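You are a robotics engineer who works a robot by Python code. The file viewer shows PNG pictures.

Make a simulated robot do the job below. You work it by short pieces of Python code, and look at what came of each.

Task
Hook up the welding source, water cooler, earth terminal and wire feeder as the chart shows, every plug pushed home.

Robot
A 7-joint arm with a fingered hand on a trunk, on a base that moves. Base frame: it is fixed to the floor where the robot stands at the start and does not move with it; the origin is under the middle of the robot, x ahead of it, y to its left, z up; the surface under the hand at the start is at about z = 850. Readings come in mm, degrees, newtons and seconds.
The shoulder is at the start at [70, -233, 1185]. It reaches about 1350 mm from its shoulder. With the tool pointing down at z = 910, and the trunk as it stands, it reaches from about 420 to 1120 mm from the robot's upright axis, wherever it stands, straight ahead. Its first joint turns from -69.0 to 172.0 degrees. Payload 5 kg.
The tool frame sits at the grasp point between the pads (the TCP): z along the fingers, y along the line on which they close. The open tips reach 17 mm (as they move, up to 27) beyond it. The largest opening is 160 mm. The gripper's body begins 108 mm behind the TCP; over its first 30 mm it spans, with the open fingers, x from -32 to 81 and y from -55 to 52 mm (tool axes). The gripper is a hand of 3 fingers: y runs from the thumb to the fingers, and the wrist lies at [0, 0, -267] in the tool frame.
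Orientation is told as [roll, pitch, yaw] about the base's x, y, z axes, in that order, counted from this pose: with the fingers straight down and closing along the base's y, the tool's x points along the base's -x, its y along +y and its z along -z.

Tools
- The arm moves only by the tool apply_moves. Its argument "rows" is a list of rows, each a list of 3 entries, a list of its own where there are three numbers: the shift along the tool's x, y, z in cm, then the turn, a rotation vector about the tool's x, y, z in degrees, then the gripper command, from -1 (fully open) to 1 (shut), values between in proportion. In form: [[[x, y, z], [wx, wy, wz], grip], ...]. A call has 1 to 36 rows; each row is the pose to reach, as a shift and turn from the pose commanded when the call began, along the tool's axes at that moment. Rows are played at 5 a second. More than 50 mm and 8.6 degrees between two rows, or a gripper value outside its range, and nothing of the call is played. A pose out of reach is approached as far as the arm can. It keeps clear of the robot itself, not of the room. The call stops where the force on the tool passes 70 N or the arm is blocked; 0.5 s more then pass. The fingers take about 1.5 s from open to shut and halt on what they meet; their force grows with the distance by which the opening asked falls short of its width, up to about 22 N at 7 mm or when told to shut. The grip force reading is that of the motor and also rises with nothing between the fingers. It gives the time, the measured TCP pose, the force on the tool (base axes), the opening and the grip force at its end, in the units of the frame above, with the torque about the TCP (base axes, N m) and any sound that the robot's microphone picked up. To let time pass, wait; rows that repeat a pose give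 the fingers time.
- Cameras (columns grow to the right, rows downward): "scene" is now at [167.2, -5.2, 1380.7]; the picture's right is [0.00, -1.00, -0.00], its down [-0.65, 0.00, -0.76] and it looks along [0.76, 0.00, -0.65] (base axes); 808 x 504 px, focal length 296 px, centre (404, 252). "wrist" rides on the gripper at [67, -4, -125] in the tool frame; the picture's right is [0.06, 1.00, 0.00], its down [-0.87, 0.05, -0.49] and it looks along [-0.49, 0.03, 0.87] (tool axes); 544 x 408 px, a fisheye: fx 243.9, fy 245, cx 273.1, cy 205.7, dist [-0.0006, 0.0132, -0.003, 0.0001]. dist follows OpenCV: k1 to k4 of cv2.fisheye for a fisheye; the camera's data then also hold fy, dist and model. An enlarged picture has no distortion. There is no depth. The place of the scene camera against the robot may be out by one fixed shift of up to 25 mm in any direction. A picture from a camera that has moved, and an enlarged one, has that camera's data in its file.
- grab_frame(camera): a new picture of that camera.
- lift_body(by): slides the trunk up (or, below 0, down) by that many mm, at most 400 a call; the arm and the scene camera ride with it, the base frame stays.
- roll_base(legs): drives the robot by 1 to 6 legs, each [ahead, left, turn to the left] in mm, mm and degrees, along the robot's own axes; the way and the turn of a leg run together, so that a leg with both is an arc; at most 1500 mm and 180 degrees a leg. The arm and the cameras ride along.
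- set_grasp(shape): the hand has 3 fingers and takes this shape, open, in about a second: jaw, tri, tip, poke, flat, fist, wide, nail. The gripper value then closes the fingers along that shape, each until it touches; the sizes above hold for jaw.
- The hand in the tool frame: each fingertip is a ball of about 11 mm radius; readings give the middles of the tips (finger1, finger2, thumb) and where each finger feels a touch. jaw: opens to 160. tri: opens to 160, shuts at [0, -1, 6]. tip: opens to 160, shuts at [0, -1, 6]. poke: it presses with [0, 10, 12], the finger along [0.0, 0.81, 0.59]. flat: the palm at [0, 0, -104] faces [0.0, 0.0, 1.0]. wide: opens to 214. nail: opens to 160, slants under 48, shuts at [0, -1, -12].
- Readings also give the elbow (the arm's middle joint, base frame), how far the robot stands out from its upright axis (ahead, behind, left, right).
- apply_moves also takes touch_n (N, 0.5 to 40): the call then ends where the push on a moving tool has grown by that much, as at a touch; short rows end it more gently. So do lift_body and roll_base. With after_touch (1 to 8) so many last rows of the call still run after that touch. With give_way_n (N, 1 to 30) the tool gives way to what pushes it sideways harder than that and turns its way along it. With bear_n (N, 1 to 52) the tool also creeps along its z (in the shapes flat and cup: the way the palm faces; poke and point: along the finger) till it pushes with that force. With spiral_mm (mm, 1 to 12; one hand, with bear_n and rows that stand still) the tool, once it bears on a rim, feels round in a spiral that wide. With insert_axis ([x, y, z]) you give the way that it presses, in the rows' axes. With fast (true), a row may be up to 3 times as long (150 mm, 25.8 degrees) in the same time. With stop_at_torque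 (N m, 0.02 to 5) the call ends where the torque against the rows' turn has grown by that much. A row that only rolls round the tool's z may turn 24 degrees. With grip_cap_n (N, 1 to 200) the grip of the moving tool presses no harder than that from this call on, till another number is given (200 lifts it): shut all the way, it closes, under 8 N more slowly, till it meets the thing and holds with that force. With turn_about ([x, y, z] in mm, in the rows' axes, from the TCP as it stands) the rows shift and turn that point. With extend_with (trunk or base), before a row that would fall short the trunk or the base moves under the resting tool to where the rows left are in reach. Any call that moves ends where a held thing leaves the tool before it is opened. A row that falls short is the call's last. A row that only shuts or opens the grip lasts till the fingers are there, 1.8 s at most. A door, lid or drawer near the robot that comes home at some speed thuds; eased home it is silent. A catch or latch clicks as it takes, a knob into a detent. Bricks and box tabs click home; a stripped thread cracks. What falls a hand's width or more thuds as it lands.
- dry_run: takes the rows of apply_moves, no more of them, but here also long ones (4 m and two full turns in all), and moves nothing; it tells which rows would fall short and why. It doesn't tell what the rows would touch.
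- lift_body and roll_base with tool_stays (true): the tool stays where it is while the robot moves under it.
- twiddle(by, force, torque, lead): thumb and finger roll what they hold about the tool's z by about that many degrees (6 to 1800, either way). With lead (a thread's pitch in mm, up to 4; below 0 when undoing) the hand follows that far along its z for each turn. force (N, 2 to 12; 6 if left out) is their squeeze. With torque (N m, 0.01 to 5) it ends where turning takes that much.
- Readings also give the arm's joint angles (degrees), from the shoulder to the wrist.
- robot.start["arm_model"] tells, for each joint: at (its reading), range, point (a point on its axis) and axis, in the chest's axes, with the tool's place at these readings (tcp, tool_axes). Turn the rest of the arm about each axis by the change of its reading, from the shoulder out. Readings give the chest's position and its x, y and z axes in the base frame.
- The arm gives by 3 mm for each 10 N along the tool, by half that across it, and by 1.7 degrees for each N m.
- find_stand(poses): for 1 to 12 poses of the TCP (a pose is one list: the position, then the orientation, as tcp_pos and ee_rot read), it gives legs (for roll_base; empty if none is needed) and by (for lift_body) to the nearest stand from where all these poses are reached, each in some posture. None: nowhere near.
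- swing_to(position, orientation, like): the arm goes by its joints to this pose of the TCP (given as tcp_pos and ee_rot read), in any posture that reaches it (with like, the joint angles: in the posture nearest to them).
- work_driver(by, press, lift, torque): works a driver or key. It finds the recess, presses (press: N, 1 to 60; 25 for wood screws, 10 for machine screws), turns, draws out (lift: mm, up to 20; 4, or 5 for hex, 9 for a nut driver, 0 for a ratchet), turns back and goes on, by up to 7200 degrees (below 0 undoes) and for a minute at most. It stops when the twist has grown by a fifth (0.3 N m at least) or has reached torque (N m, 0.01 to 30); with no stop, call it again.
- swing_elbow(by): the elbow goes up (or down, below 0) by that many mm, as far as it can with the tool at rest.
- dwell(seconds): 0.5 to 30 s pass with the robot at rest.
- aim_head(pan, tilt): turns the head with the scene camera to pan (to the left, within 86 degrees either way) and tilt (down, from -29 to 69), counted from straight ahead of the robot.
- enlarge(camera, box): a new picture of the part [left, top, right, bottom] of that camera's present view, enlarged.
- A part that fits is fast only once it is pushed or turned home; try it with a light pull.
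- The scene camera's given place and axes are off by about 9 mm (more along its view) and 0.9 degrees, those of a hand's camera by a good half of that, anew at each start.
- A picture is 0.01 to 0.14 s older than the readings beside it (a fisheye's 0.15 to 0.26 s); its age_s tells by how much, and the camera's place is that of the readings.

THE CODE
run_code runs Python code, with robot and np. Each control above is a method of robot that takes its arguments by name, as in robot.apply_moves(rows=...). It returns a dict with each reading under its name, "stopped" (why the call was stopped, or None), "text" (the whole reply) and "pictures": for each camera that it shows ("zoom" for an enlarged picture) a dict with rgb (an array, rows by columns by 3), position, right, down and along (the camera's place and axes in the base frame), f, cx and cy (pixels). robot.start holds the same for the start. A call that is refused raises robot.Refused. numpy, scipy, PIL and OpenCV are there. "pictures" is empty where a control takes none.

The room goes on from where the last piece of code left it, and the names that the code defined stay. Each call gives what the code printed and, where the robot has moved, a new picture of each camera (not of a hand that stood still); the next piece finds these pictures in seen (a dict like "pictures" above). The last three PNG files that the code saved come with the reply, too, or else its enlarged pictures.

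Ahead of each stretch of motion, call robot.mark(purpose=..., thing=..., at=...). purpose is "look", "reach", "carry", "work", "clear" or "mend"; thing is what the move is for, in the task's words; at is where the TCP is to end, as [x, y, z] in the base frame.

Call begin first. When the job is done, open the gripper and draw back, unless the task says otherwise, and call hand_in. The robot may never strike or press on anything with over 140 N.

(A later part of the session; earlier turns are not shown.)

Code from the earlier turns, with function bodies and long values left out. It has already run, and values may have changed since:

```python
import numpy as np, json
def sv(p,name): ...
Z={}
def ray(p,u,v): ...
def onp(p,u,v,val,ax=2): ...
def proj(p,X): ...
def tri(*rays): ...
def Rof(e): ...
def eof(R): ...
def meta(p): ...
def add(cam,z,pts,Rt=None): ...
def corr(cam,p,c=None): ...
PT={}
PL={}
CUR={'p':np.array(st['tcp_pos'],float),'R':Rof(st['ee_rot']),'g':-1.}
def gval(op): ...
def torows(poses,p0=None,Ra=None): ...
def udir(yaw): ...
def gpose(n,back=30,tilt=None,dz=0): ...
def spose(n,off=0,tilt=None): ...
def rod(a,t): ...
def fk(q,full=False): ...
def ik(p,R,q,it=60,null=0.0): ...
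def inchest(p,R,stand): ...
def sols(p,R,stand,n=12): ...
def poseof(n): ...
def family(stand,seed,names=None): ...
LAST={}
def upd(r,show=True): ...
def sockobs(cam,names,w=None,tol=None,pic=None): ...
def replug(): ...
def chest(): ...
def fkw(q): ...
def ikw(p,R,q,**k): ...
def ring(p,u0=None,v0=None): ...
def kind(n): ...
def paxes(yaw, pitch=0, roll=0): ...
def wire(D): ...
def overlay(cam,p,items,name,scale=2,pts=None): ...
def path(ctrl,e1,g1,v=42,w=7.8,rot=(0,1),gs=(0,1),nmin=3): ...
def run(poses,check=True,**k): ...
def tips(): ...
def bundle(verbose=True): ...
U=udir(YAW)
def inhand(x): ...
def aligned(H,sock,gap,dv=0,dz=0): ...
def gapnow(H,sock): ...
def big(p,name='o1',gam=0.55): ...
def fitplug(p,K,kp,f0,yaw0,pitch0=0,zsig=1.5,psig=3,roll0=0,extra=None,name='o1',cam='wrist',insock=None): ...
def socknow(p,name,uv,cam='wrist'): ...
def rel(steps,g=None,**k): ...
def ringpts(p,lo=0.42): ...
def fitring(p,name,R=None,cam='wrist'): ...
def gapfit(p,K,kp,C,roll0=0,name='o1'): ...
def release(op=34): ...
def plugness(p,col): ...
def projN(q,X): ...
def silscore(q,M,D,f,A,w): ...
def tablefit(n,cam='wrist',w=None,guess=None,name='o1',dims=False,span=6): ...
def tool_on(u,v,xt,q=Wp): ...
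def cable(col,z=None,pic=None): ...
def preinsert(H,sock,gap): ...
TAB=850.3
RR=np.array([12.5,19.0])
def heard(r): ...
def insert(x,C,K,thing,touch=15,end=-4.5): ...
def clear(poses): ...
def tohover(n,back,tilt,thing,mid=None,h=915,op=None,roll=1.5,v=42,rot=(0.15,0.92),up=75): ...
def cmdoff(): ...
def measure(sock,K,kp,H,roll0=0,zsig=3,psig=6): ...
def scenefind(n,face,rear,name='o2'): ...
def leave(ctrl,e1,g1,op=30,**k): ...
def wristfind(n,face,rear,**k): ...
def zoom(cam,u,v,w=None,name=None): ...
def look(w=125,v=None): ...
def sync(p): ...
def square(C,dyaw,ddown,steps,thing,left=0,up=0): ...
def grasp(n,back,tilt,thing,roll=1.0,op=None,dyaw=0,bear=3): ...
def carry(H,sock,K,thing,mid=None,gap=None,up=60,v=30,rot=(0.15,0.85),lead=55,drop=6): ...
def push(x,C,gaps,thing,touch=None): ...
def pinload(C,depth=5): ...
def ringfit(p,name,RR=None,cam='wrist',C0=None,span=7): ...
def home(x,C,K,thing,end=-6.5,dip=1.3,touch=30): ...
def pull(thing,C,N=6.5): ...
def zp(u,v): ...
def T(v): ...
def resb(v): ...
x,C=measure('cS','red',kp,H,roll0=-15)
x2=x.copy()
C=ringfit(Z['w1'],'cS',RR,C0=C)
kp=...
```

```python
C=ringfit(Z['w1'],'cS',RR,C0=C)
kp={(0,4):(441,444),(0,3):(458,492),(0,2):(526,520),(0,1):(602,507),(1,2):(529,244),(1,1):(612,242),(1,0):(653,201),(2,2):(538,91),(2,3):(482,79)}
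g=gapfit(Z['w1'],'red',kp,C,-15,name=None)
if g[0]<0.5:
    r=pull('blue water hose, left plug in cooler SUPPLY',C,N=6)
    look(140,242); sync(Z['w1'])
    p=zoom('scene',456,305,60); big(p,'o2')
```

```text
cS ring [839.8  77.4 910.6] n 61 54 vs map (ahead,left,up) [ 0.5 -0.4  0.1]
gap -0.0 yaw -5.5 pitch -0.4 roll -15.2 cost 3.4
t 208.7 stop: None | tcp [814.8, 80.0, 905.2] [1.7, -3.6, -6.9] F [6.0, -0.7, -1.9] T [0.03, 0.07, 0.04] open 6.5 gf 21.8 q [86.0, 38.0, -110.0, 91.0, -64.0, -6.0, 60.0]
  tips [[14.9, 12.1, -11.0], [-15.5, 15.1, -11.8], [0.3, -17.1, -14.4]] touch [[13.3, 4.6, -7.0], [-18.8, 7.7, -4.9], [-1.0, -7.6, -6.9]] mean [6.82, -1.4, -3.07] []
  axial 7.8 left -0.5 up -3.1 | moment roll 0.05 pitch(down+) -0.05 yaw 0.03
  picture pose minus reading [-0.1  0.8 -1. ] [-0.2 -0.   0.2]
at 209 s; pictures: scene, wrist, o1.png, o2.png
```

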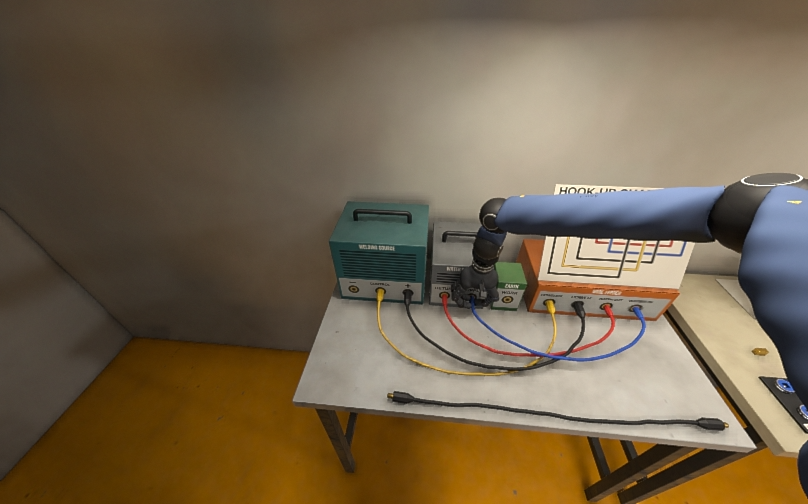

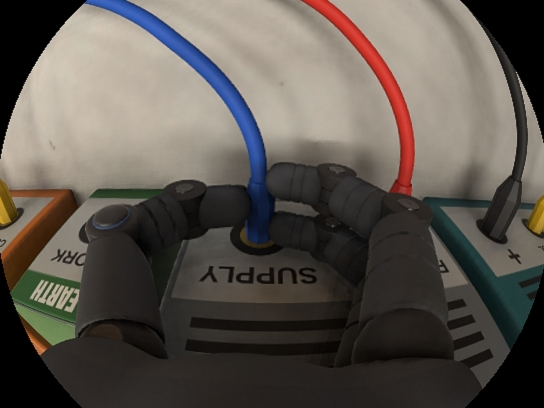

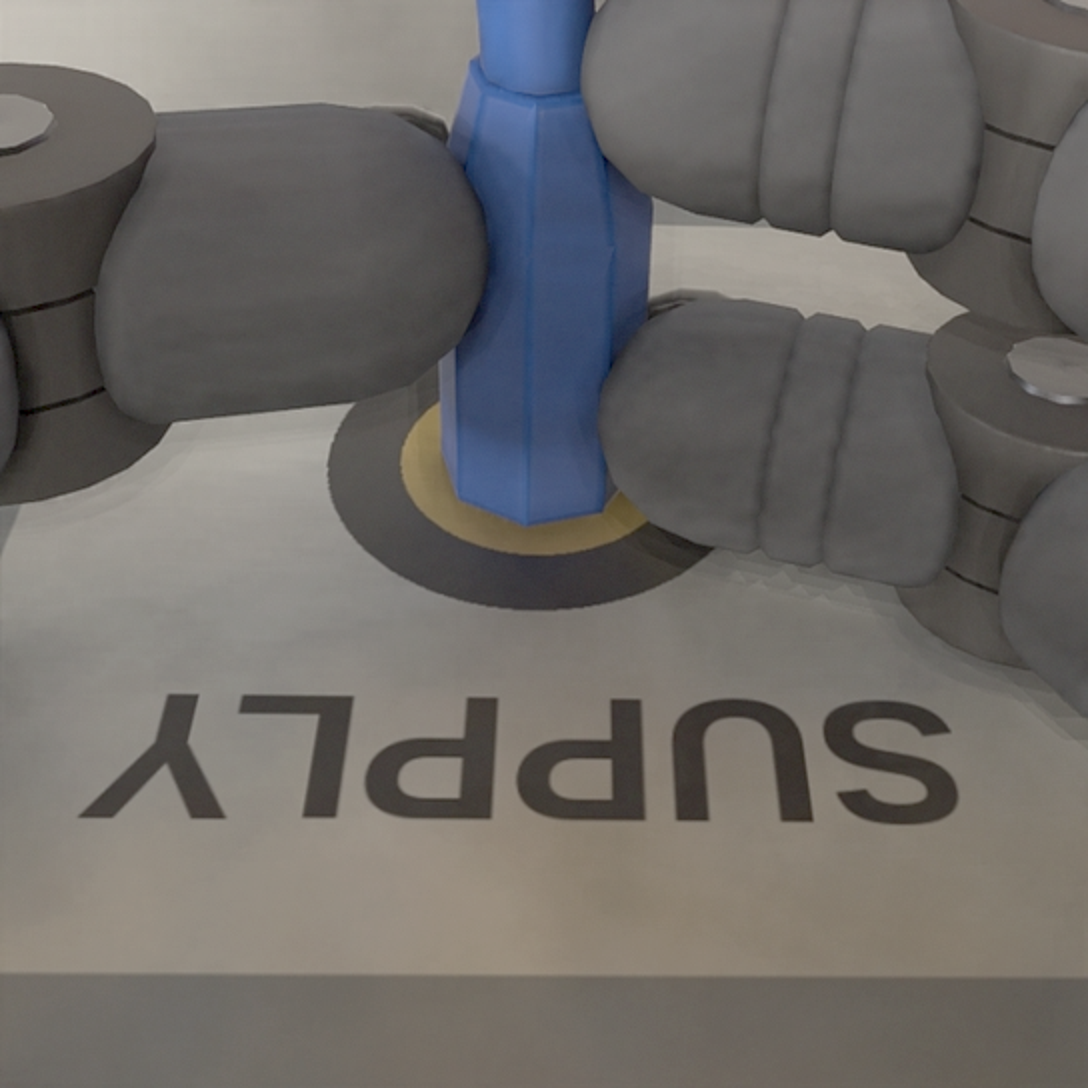

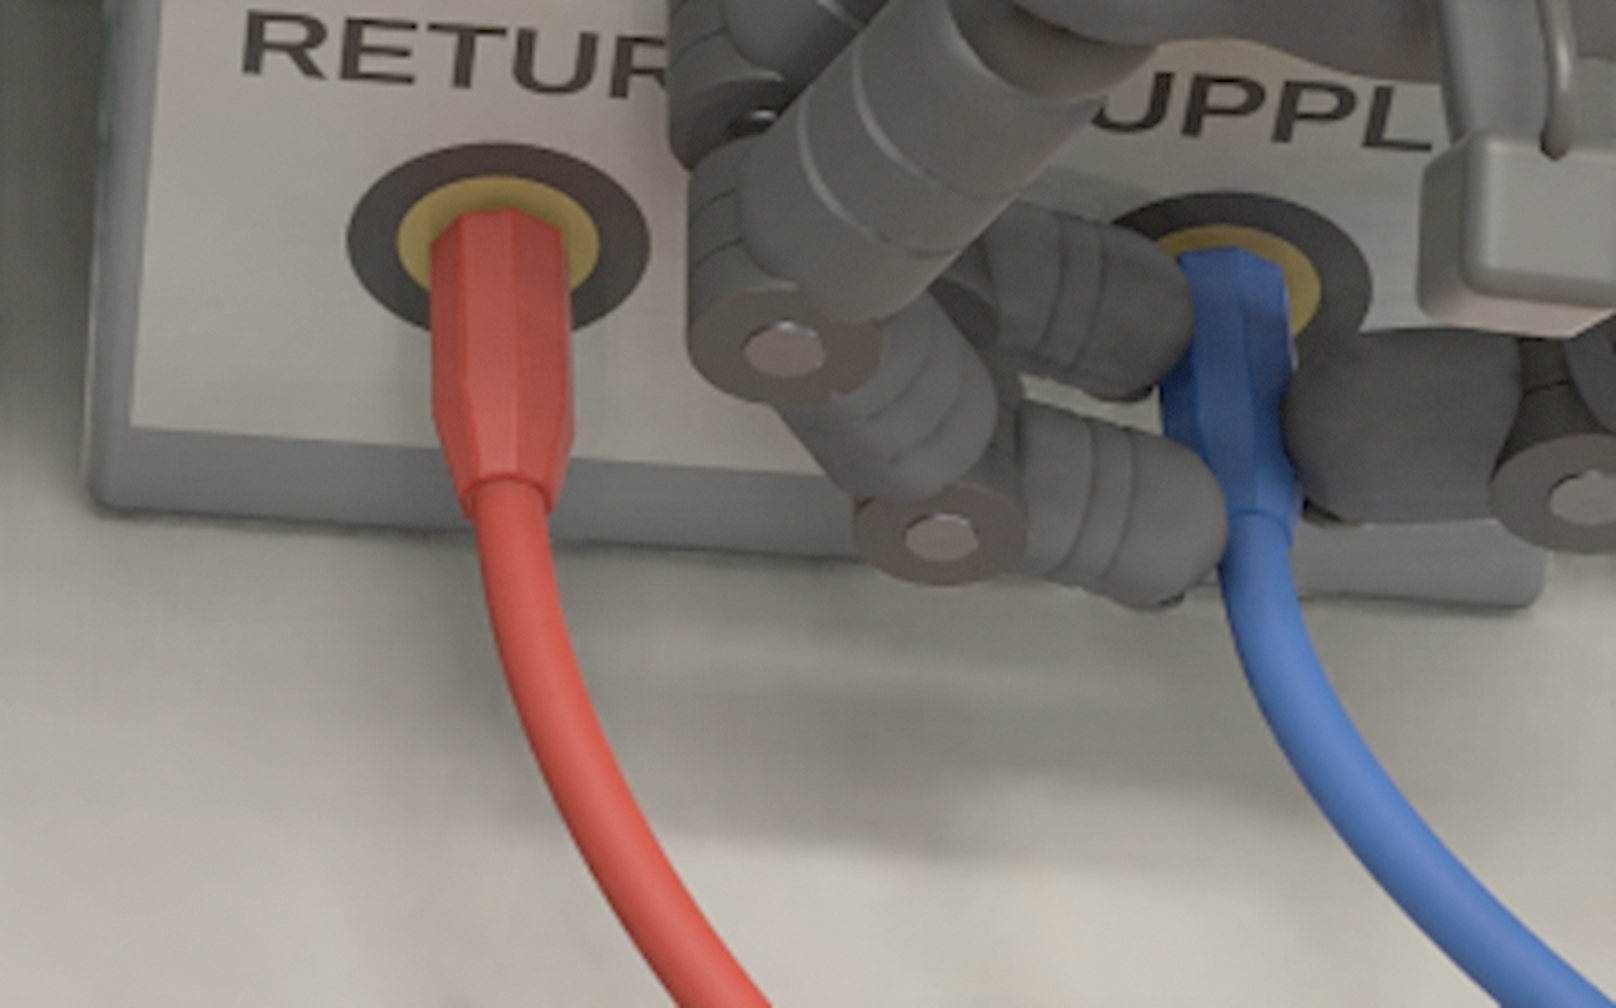

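```python
def overplug(sock,gap,back,tilt,yaw=-5.7,dz=-12.5):
    e=[1.0,-tilt,yaw]; R=Rof(e); return PT[sock]-(gap+back)*U-R@np.array([0,-0.8,dz]),e
p1,e1=overplug('cR',1.5,27.5,10,yaw=-4.5)
P=leave([CUR['p']+[0,0,66]-14*U,p1+[0,0,72]-12*U,p1],e1,gval(31),op=31,v=22,rot=(0.05,0.7))
print(len(P),[p.round().astype(int).tolist() for p,_,_ in P],clear(P))
robot.mark(purpose='reach',thing='red water hose, left plug in cooler RETURN',at=p1.tolist())
r=run(P); look(140,242); sync(Z['w1'])
```

```text
13 [[816, 81, 903], [816, 81, 903], [816, 81, 903], [815, 81, 907], [813, 83, 920], [810, 93, 937], [809, 109, 949], [810, 129, 952], [813, 147, 946], [817, 161, 932], [820, 169, 915], [823, 171, 901], [824, 171, 897]] -6.2
t 211.6 stop: None | tcp [823.7, 170.0, 897.9] [1.2, -9.8, -4.8] F [0.0, 0.7, 0.4] T [0.02, -0.02, 0.01] open 30.4 gf 0.0 q [85.0, 31.0, -110.0, 93.0, -62.0, -14.0, 65.0]
  picture pose minus reading [-1.9  0.5  1.3] [-0.1 -0.   0. ]
at 212 s; pictures: scene, wrist, o1.png
```

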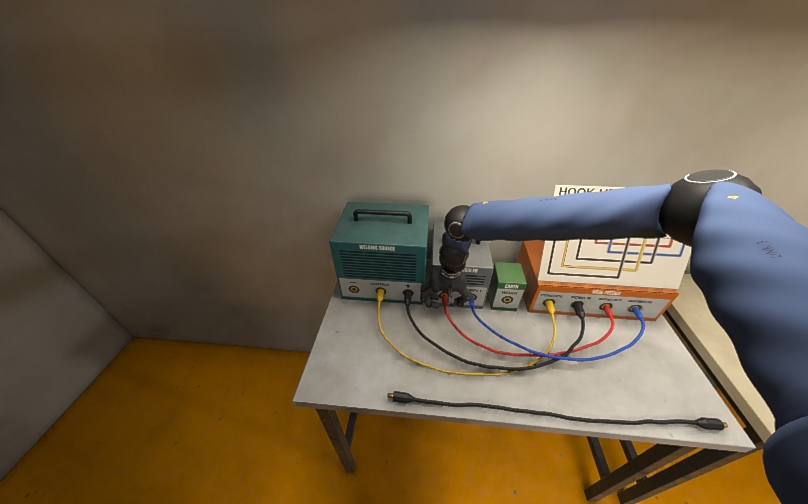

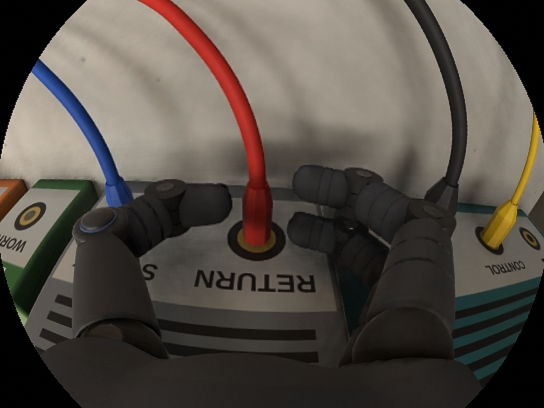

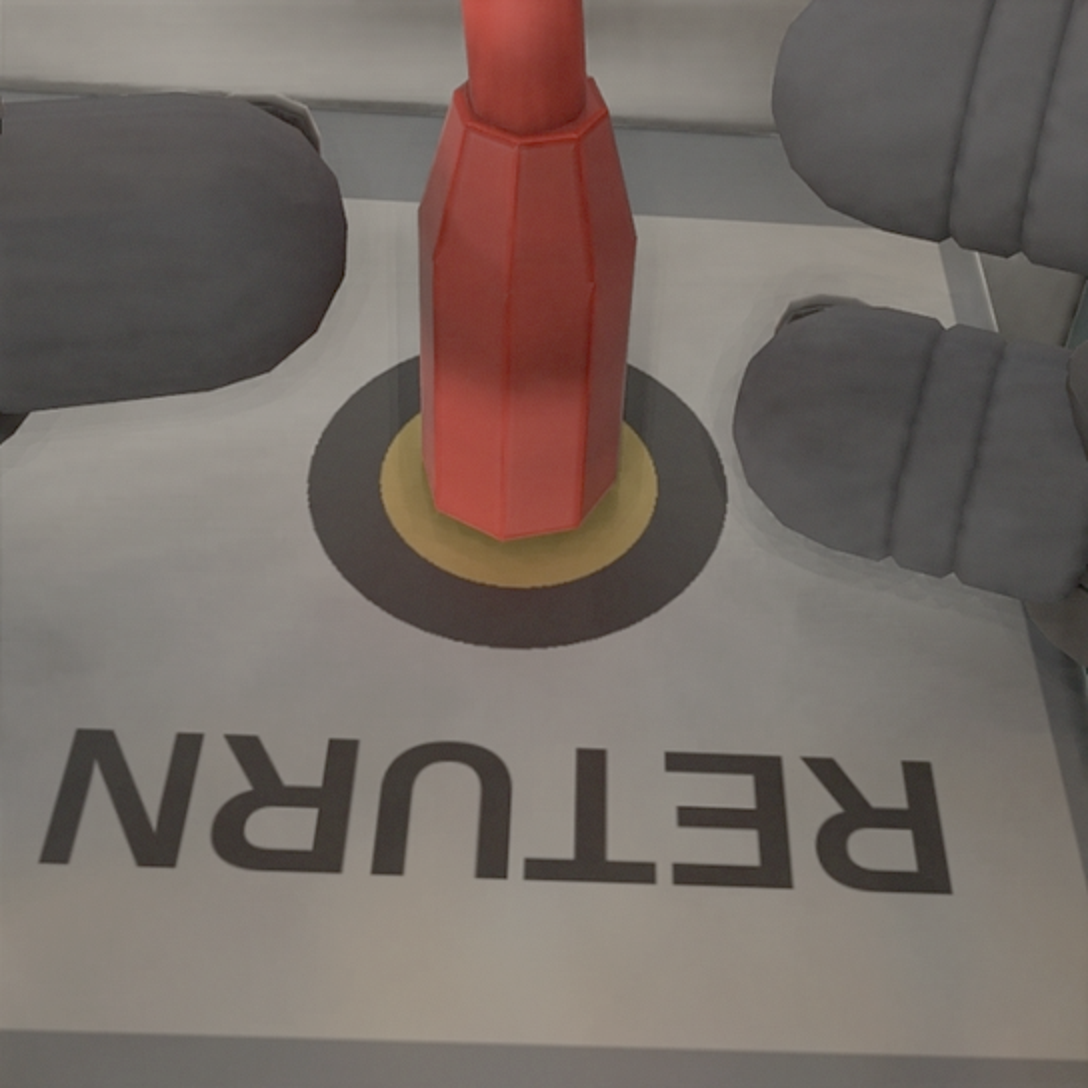

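```python
C=ringfit(Z['w1'],'cR',RR)
kp={(0,3):(436,511),(0,2):(503,540),(0,1):(579,528),(0,0):(616,480),(1,3):(434,262),(1,2):(508,295),(1,1):(595,284),(1,0):(636,238),(1,4):(418,209),(2,2):(518,143),(2,1):(578,138),(2,3):(468,124)}
g=gapfit(Z['w1'],'red',kp,C,-15)
f=C-g[0]*U; print('face in tool',CUR['R'].T@(f-CUR['p']),'grip pt',CUR['R'].T@(f-27*U-CUR['p']))
M0=np.array(LAST['wrist_torque']);F0=np.array(LAST['ft_force'])
```

```text
cR ring [848.6 167.1 908.4] n 90 99 vs map (ahead,left,up) [ 0.2 -0.2 -2.1]
gap 1.5 yaw -4.9 pitch 0.5 roll -15.3 cost 1.1
face in tool [-26.7  -1.1  -4.8] grip pt [-0.1 -0.6 -9.4]
at 212 s; pictures: o1.png
```

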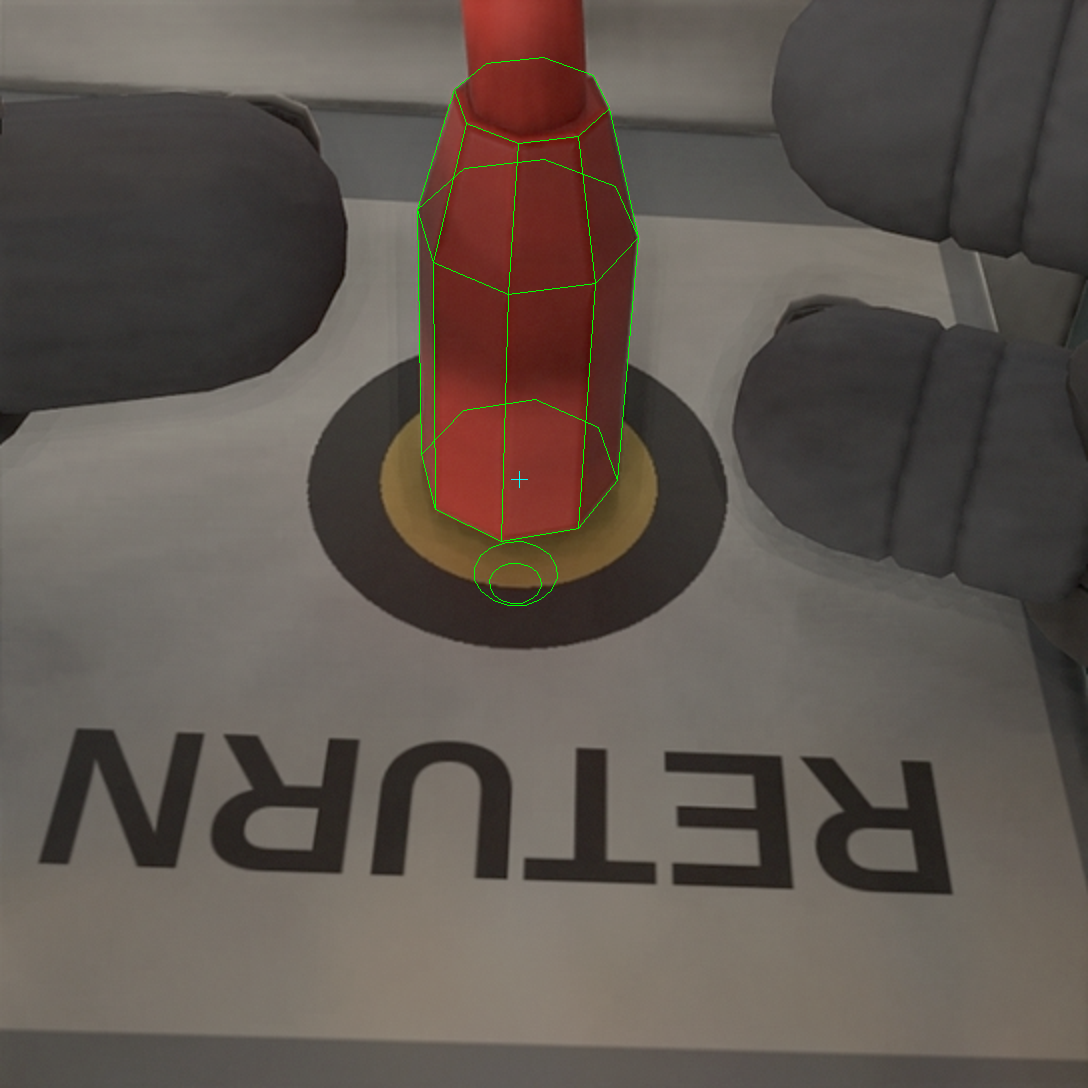

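```python
robot.mark(purpose='reach',thing='red water hose, left plug in cooler RETURN',at=(CUR['p']+[0,0,-2.5]).tolist())
d=np.array([0,0,-2.6])-0.2*U
r=rel([d]*6,[gval(24),1,1,1,1,1]); pinload(C)
r=square(C,-0.6,0.6,[2,4.5,7,9,10,10,10],'red water hose, left plug: press flush in cooler RETURN')
look(140,242); sync(Z['w1'])
```

```text
t 214.7 stop: None | tcp [822.0, 170.3, 895.3] [1.2, -9.9, -4.7] F [-1.3, 1.1, 1.2] T [-0.02, 0.0, 0.02] open 7.1 gf 20.3 q [85.0, 31.0, -110.0, 93.0, -62.0, -14.0, 65.0]
  tips [[14.1, 8.3, -12.5], [-15.1, 13.8, -10.7], [1.2, -19.9, -13.5]] touch [[11.5, 2.1, -13.5], [-15.1, 5.3, -11.7], [-1.2, -13.0, -12.2]] mean [-0.39, 0.4, 0.31] []
  axial -0.4 left -0.3 up -0.1 | moment roll -0.05 pitch(down+) 0.02 yaw 0.02
t 216.2 stop: None | tcp [823.1, 171.3, 896.5] [1.1, -9.7, -5.1] F [-24.3, 4.2, 1.5] T [-0.04, -0.33, -0.07] open 7.0 gf 22.3 q [84.0, 31.0, -110.0, 92.0, -62.0, -14.0, 65.0]
   [] [[14.1, 8.3, -12.5], [-15.1, 13.8, -10.7], [1.2, -19.9, -13.5]] [[12.3, 2.5, -13.2], [-14.5, 6.3, -12.1], [-1.1, -12.0, -12.2]]
  axial -22.4 left 0.6 up 2.3 | moment roll -0.02 pitch(down+) 0.02 yaw -0.06
  picture pose minus reading [ 0.6  0.7 -1.6] [-0.   0.2  0.1]
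at 216 s; pictures: scene, wrist, o1.png
```

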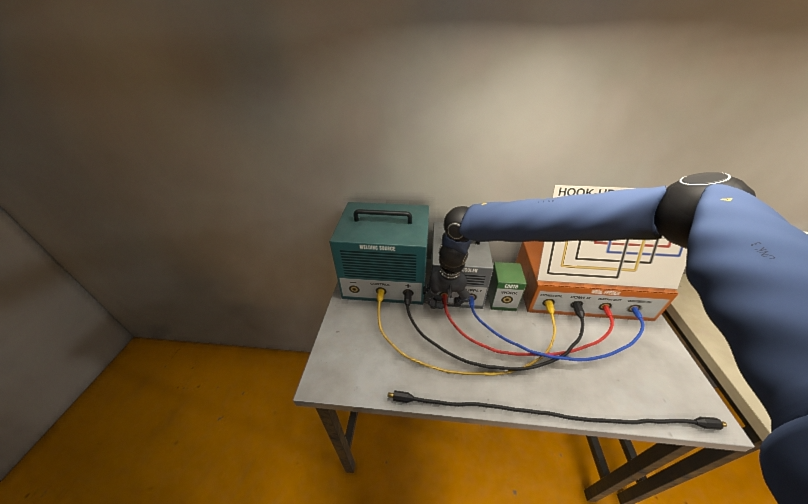

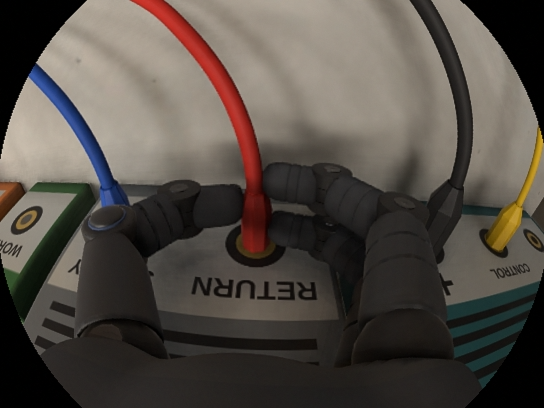

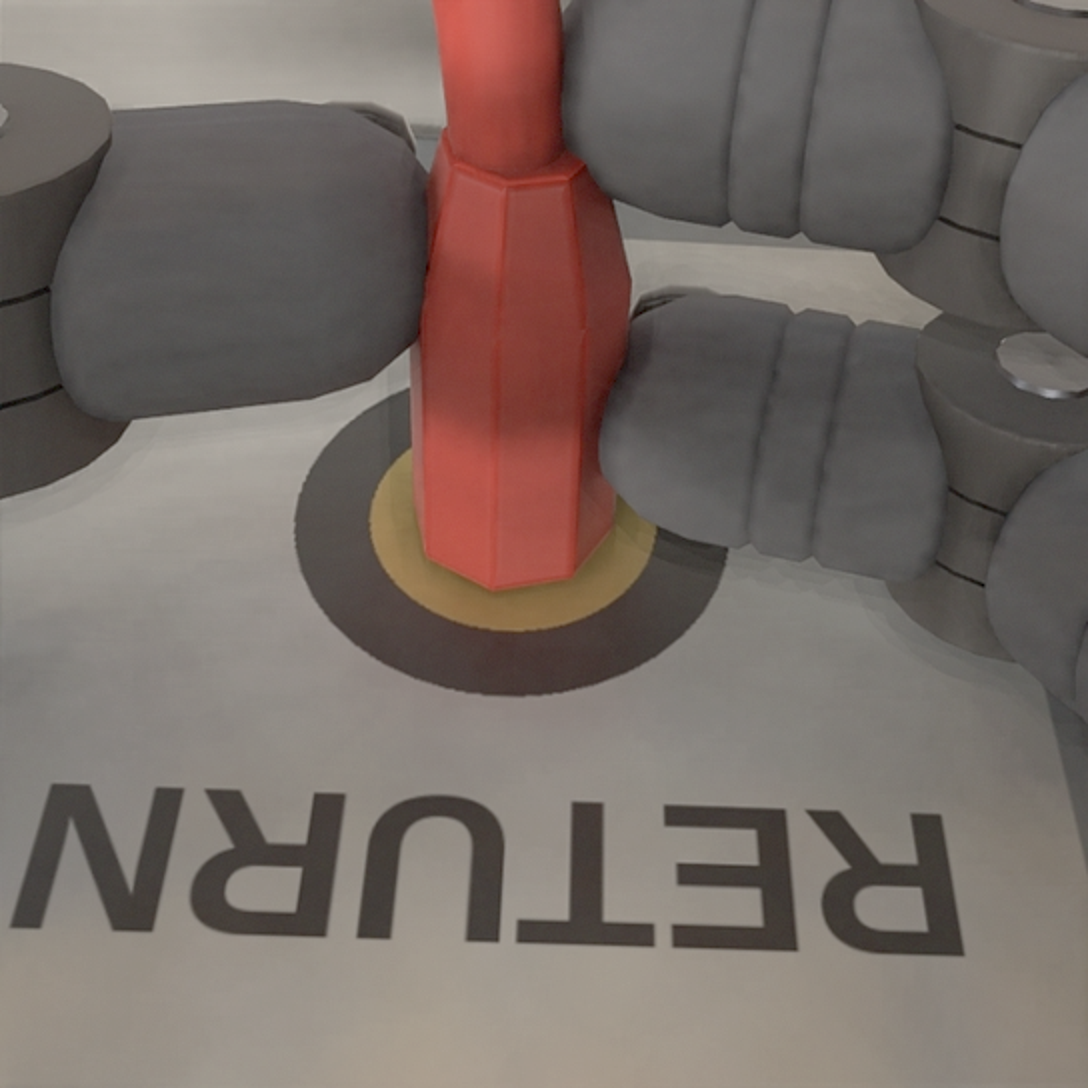

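```python
C=ringfit(Z['w1'],'cR',RR,C0=C)
kp={(0,3):(425,558),(0,2):(494,590),(0,1):(573,578),(0,0):(613,527),(1,2):(497,341),(1,1):(587,331),(1,0):(631,283),(2,2):(507,186),(2,1):(569,181),(2,3):(455,167)}
g=gapfit(Z['w1'],'red',kp,C,-15)
```

```text
cR ring [849.2 168.2 909.8] n 74 76 vs map (ahead,left,up) [ 0.7  1.1 -0.7]
gap 0.5 yaw -4.9 pitch 0.2 roll -14.5 cost 1.0
at 216 s; pictures: o1.png
```

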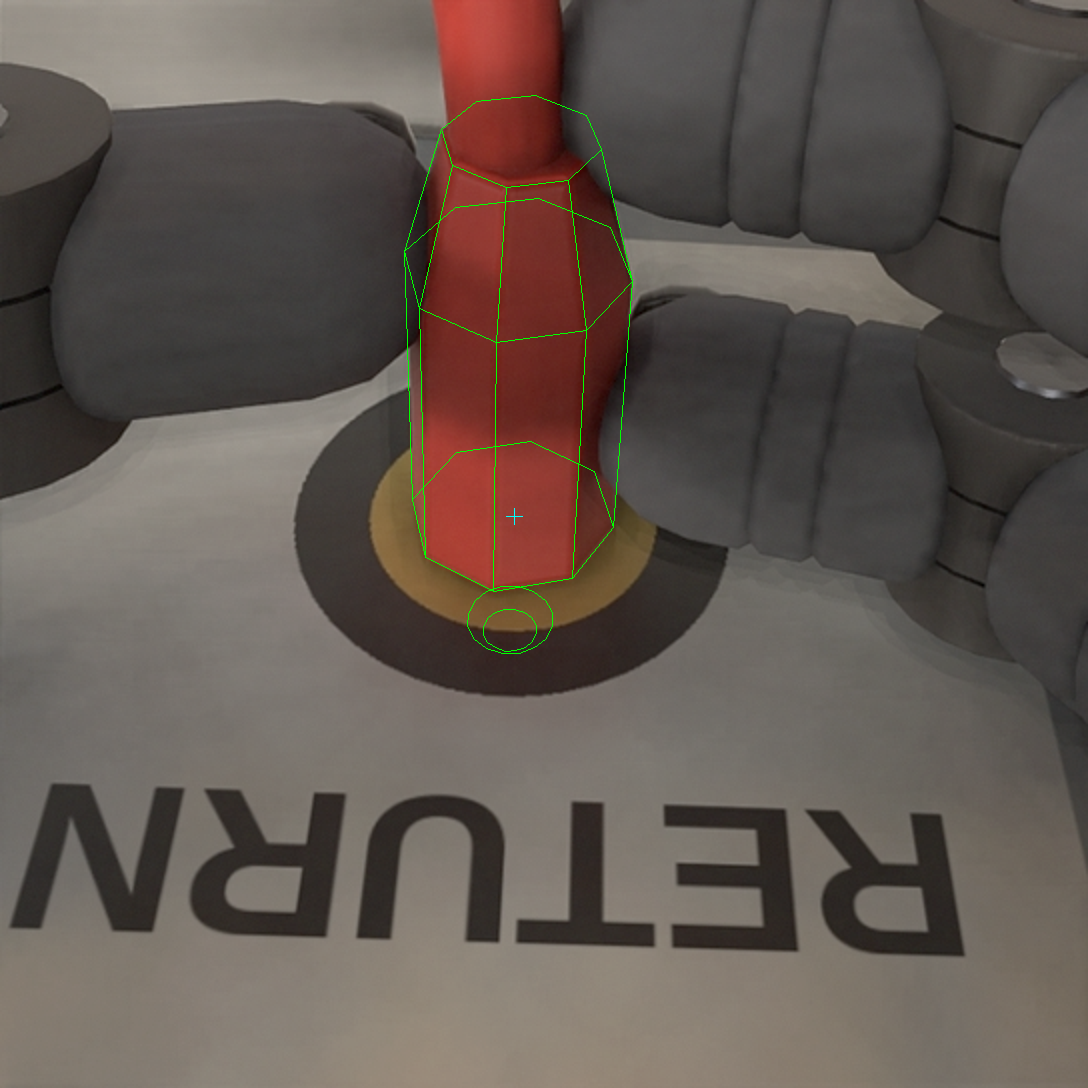

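```python
r=square(C,-0.9,0.8,[-1.5,-1,0.5,1.5,1.5],'red water hose, left plug: press flush in cooler RETURN',up=0.5)
look(140,242); sync(Z['w1'])
p=zoom('scene',400,398,70); big(p,'o2')
```

```text
t 217.3 stop: None | tcp [823.3, 171.5, 896.7] [0.9, -8.9, -5.6] F [-26.8, 4.5, 2.1] T [-0.07, -0.4, -0.05] open 7.0 gf 21.9 q [84.0, 30.0, -110.0, 91.0, -63.0, -13.0, 65.0]
   [] [[14.1, 8.3, -12.5], [-15.1, 13.8, -10.7], [1.2, -19.9, -13.5]] [[11.9, 2.1, -13.4], [-15.0, 6.2, -11.8], [0.2, -12.2, -12.1]]
  axial -27.0 left 1.1 up 1.7 | moment roll -0.04 pitch(down+) 0.02 yaw -0.08
  picture pose minus reading [-0.7 -0.4 -1.1] [-0.1 -0.  -0. ]
at 217 s; pictures: scene, wrist, o1.png, o2.png
```

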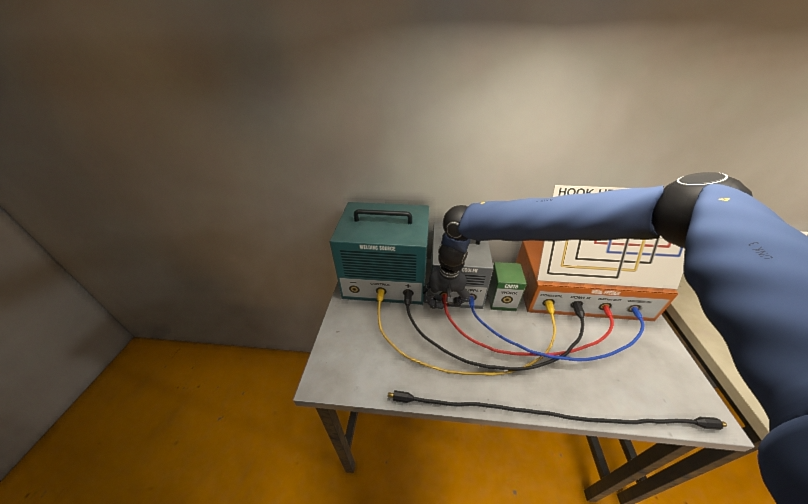

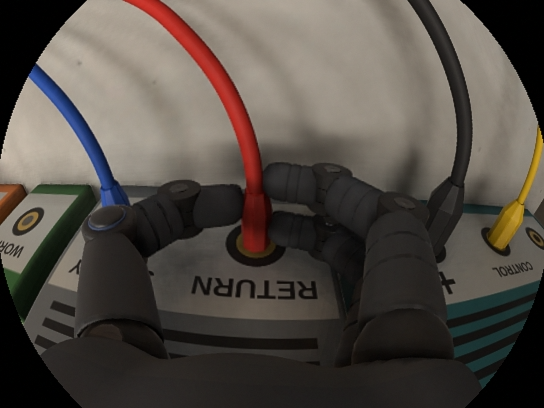

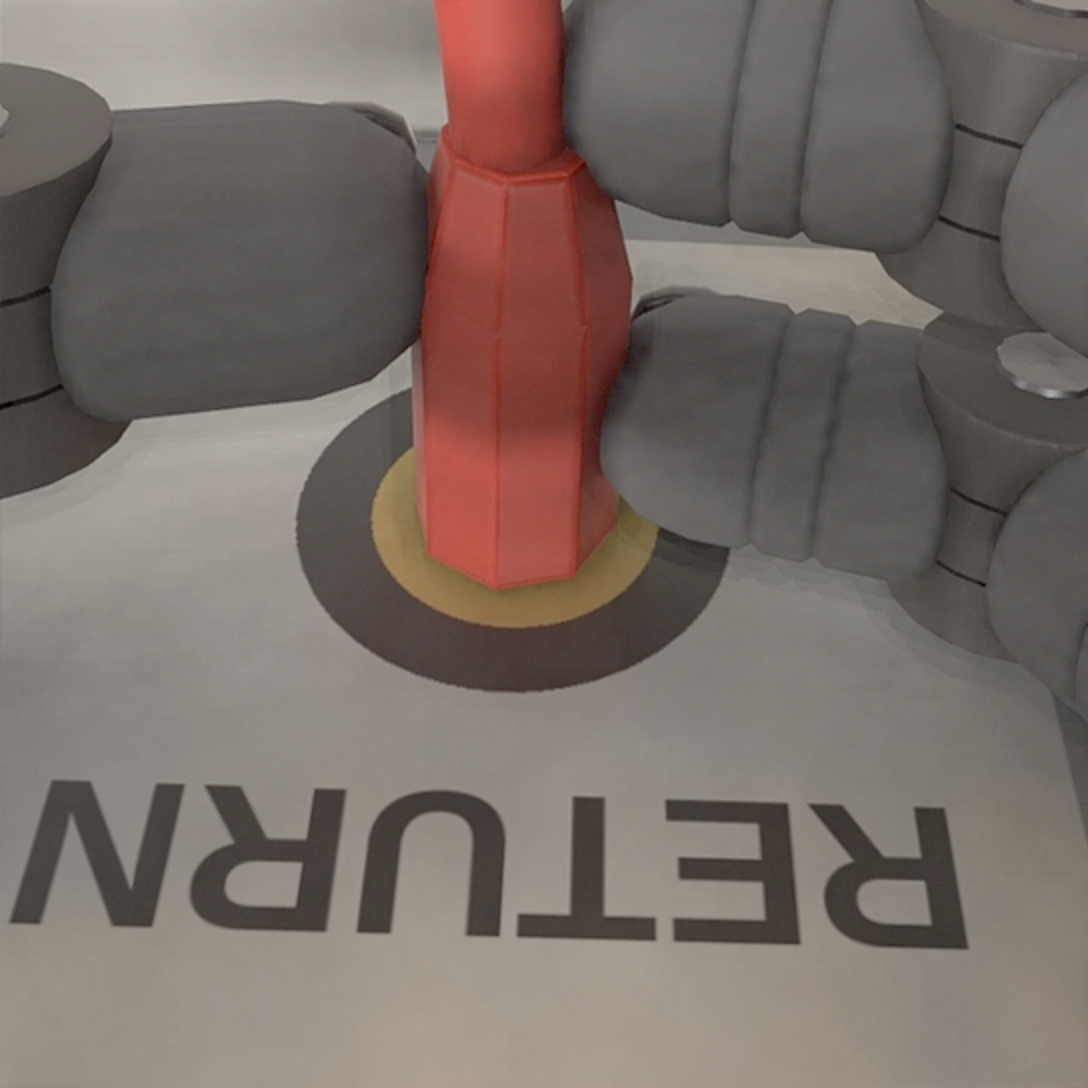

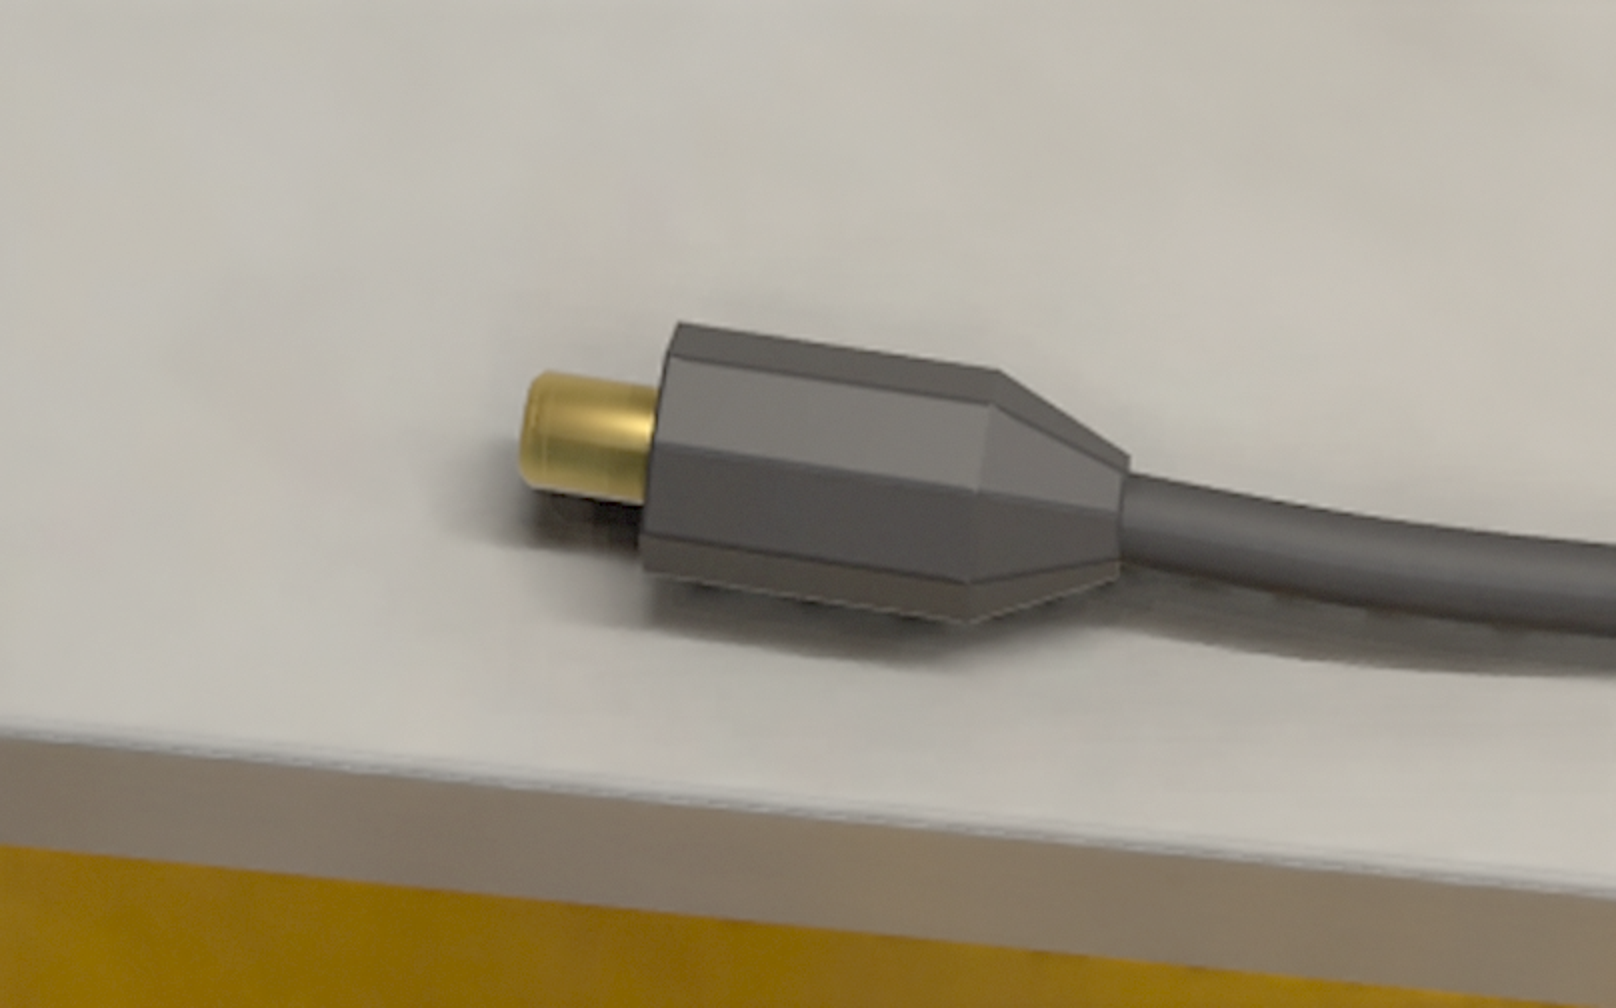

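```python
C=ringfit(Z['w1'],'cR',RR,C0=C)
kp={(0,3):(428,556),(0,2):(497,588),(0,1):(576,575),(0,0):(616,524),(1,2):(498,338),(1,1):(588,328),(1,0):(633,280),(2,2):(507,184),(2,1):(569,179),(2,3):(455,165)}
g=gapfit(Z['w1'],'red',kp,C,-15,name=None)
r=pull('red water hose, left plug in cooler RETURN',C,N=4)
look(140,242); sync(Z['w1'])
scenefind('b2L',(393.6,395.5),(413.7,398.5),name='o2')
```

```text
cR ring [848.1 167.3 910.2] n 73 76 vs map (ahead,left,up) [-0.4  0.  -0.3]
gap 0.5 yaw -5.2 pitch -0.4 roll -14.8 cost 0.8
t 218.4 stop: None | tcp [822.5, 172.8, 897.5] [1.0, -8.8, -5.9] F [5.6, 1.4, -0.4] T [0.0, 0.01, 0.1] open 6.5 gf 22.4 q [84.0, 31.0, -110.0, 92.0, -63.0, -13.0, 66.0]
  tips [[14.1, 8.3, -12.5], [-15.1, 13.8, -10.7], [1.2, -19.9, -13.5]] touch [[11.4, 1.7, -12.9], [-15.5, 7.5, -12.5], [-1.7, -11.2, -12.1]] mean [3.83, 1.33, 0.59] []
  axial 3.7 left 1.0 up 0.2 | moment roll -0.01 pitch(down+) -0.01 yaw 0.05
  picture pose minus reading [-0.7 -1.4 -1.9] [-0.   0.1  0.1]
b2L scene face [533.4 328.7 862.7] yaw 76.9 moved [-2.4 -5.3  0. ] score 0.19
room to the fronts 333.7929724116419
at 218 s; pictures: scene, wrist, o1.png, o2.png
```

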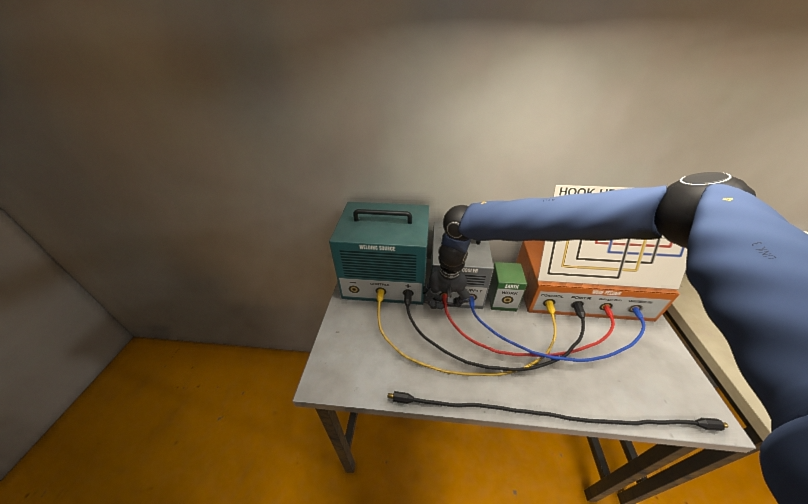

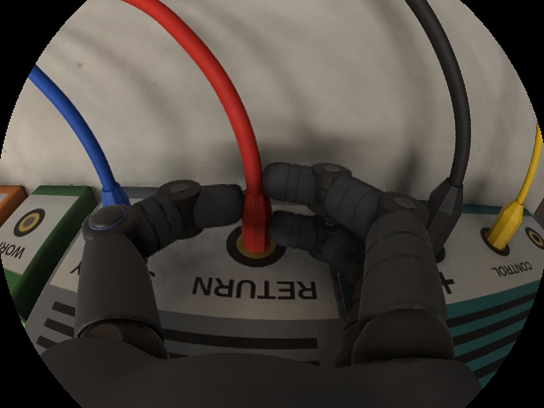

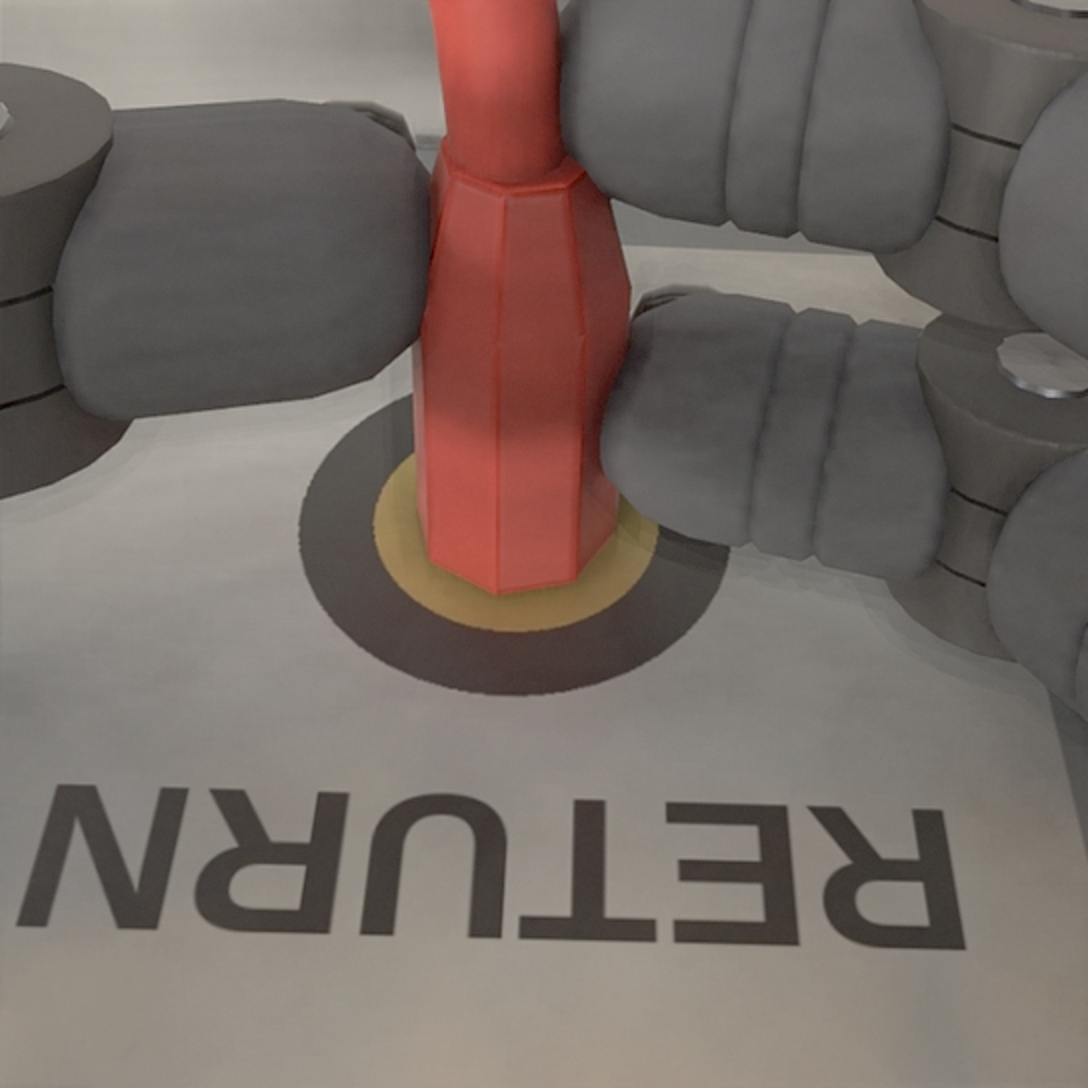

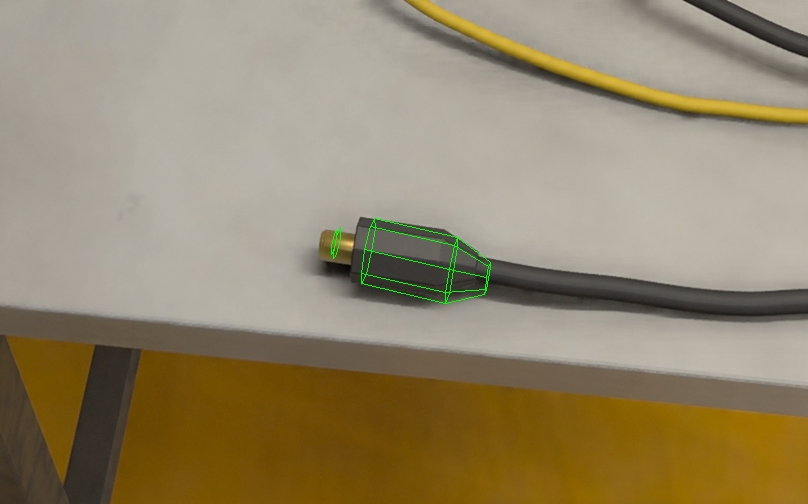

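```python
S=corr('scene',robot.grab_frame(camera='scene')['pictures']['scene'])
a=onp(S,393.6,395.5,TAB+13); b=onp(S,413.7,398.5,TAB+13); print(a,b,np.linalg.norm(a-b))
PL['b2L']=(np.array([a[0],a[1],TAB+12.4]),np.degrees(np.arctan2(*(a-b)[[1,0]]))); print(PL['b2L'])
r=tohover('b2L',34,9,'black earth cable, left plug',roll=1,h=897,up=90,op=40,mid=[[680,230,1010]])
if r: tablefit('b2L',w=150,dims=True,span=3)
```

```text
[535.5 334.  863.3] [527.3 279.8 863.3] 54.82333510841097
(array([535.5, 334. , 862.7]), np.float64(81.36203252374553))
19 clear 70.0 z [894, 894, 894, 902, 925, 952, 968, 977, 982, 986, 987, 987, 985, 981, 974, 960, 932, 904, 895]
t 222.7 stop: None | tcp [530.7, 302.4, 897.6] [1.0, -8.8, 81.0] F [0.8, 0.9, 0.1] T [0.0, 0.0, 0.0] open 40.0 gf 0.1 q [84.0, 28.0, -116.0, 121.0, -59.0, -19.0, 7.0]
dims 12.540798886220466 53.44411626051035
b2L wrist face [533.7 334.6 862.7] yaw 81.2 moved [-1.9  0.6  0. ] score 0.48
at 223 s; pictures: scene, wrist, o1.png
```

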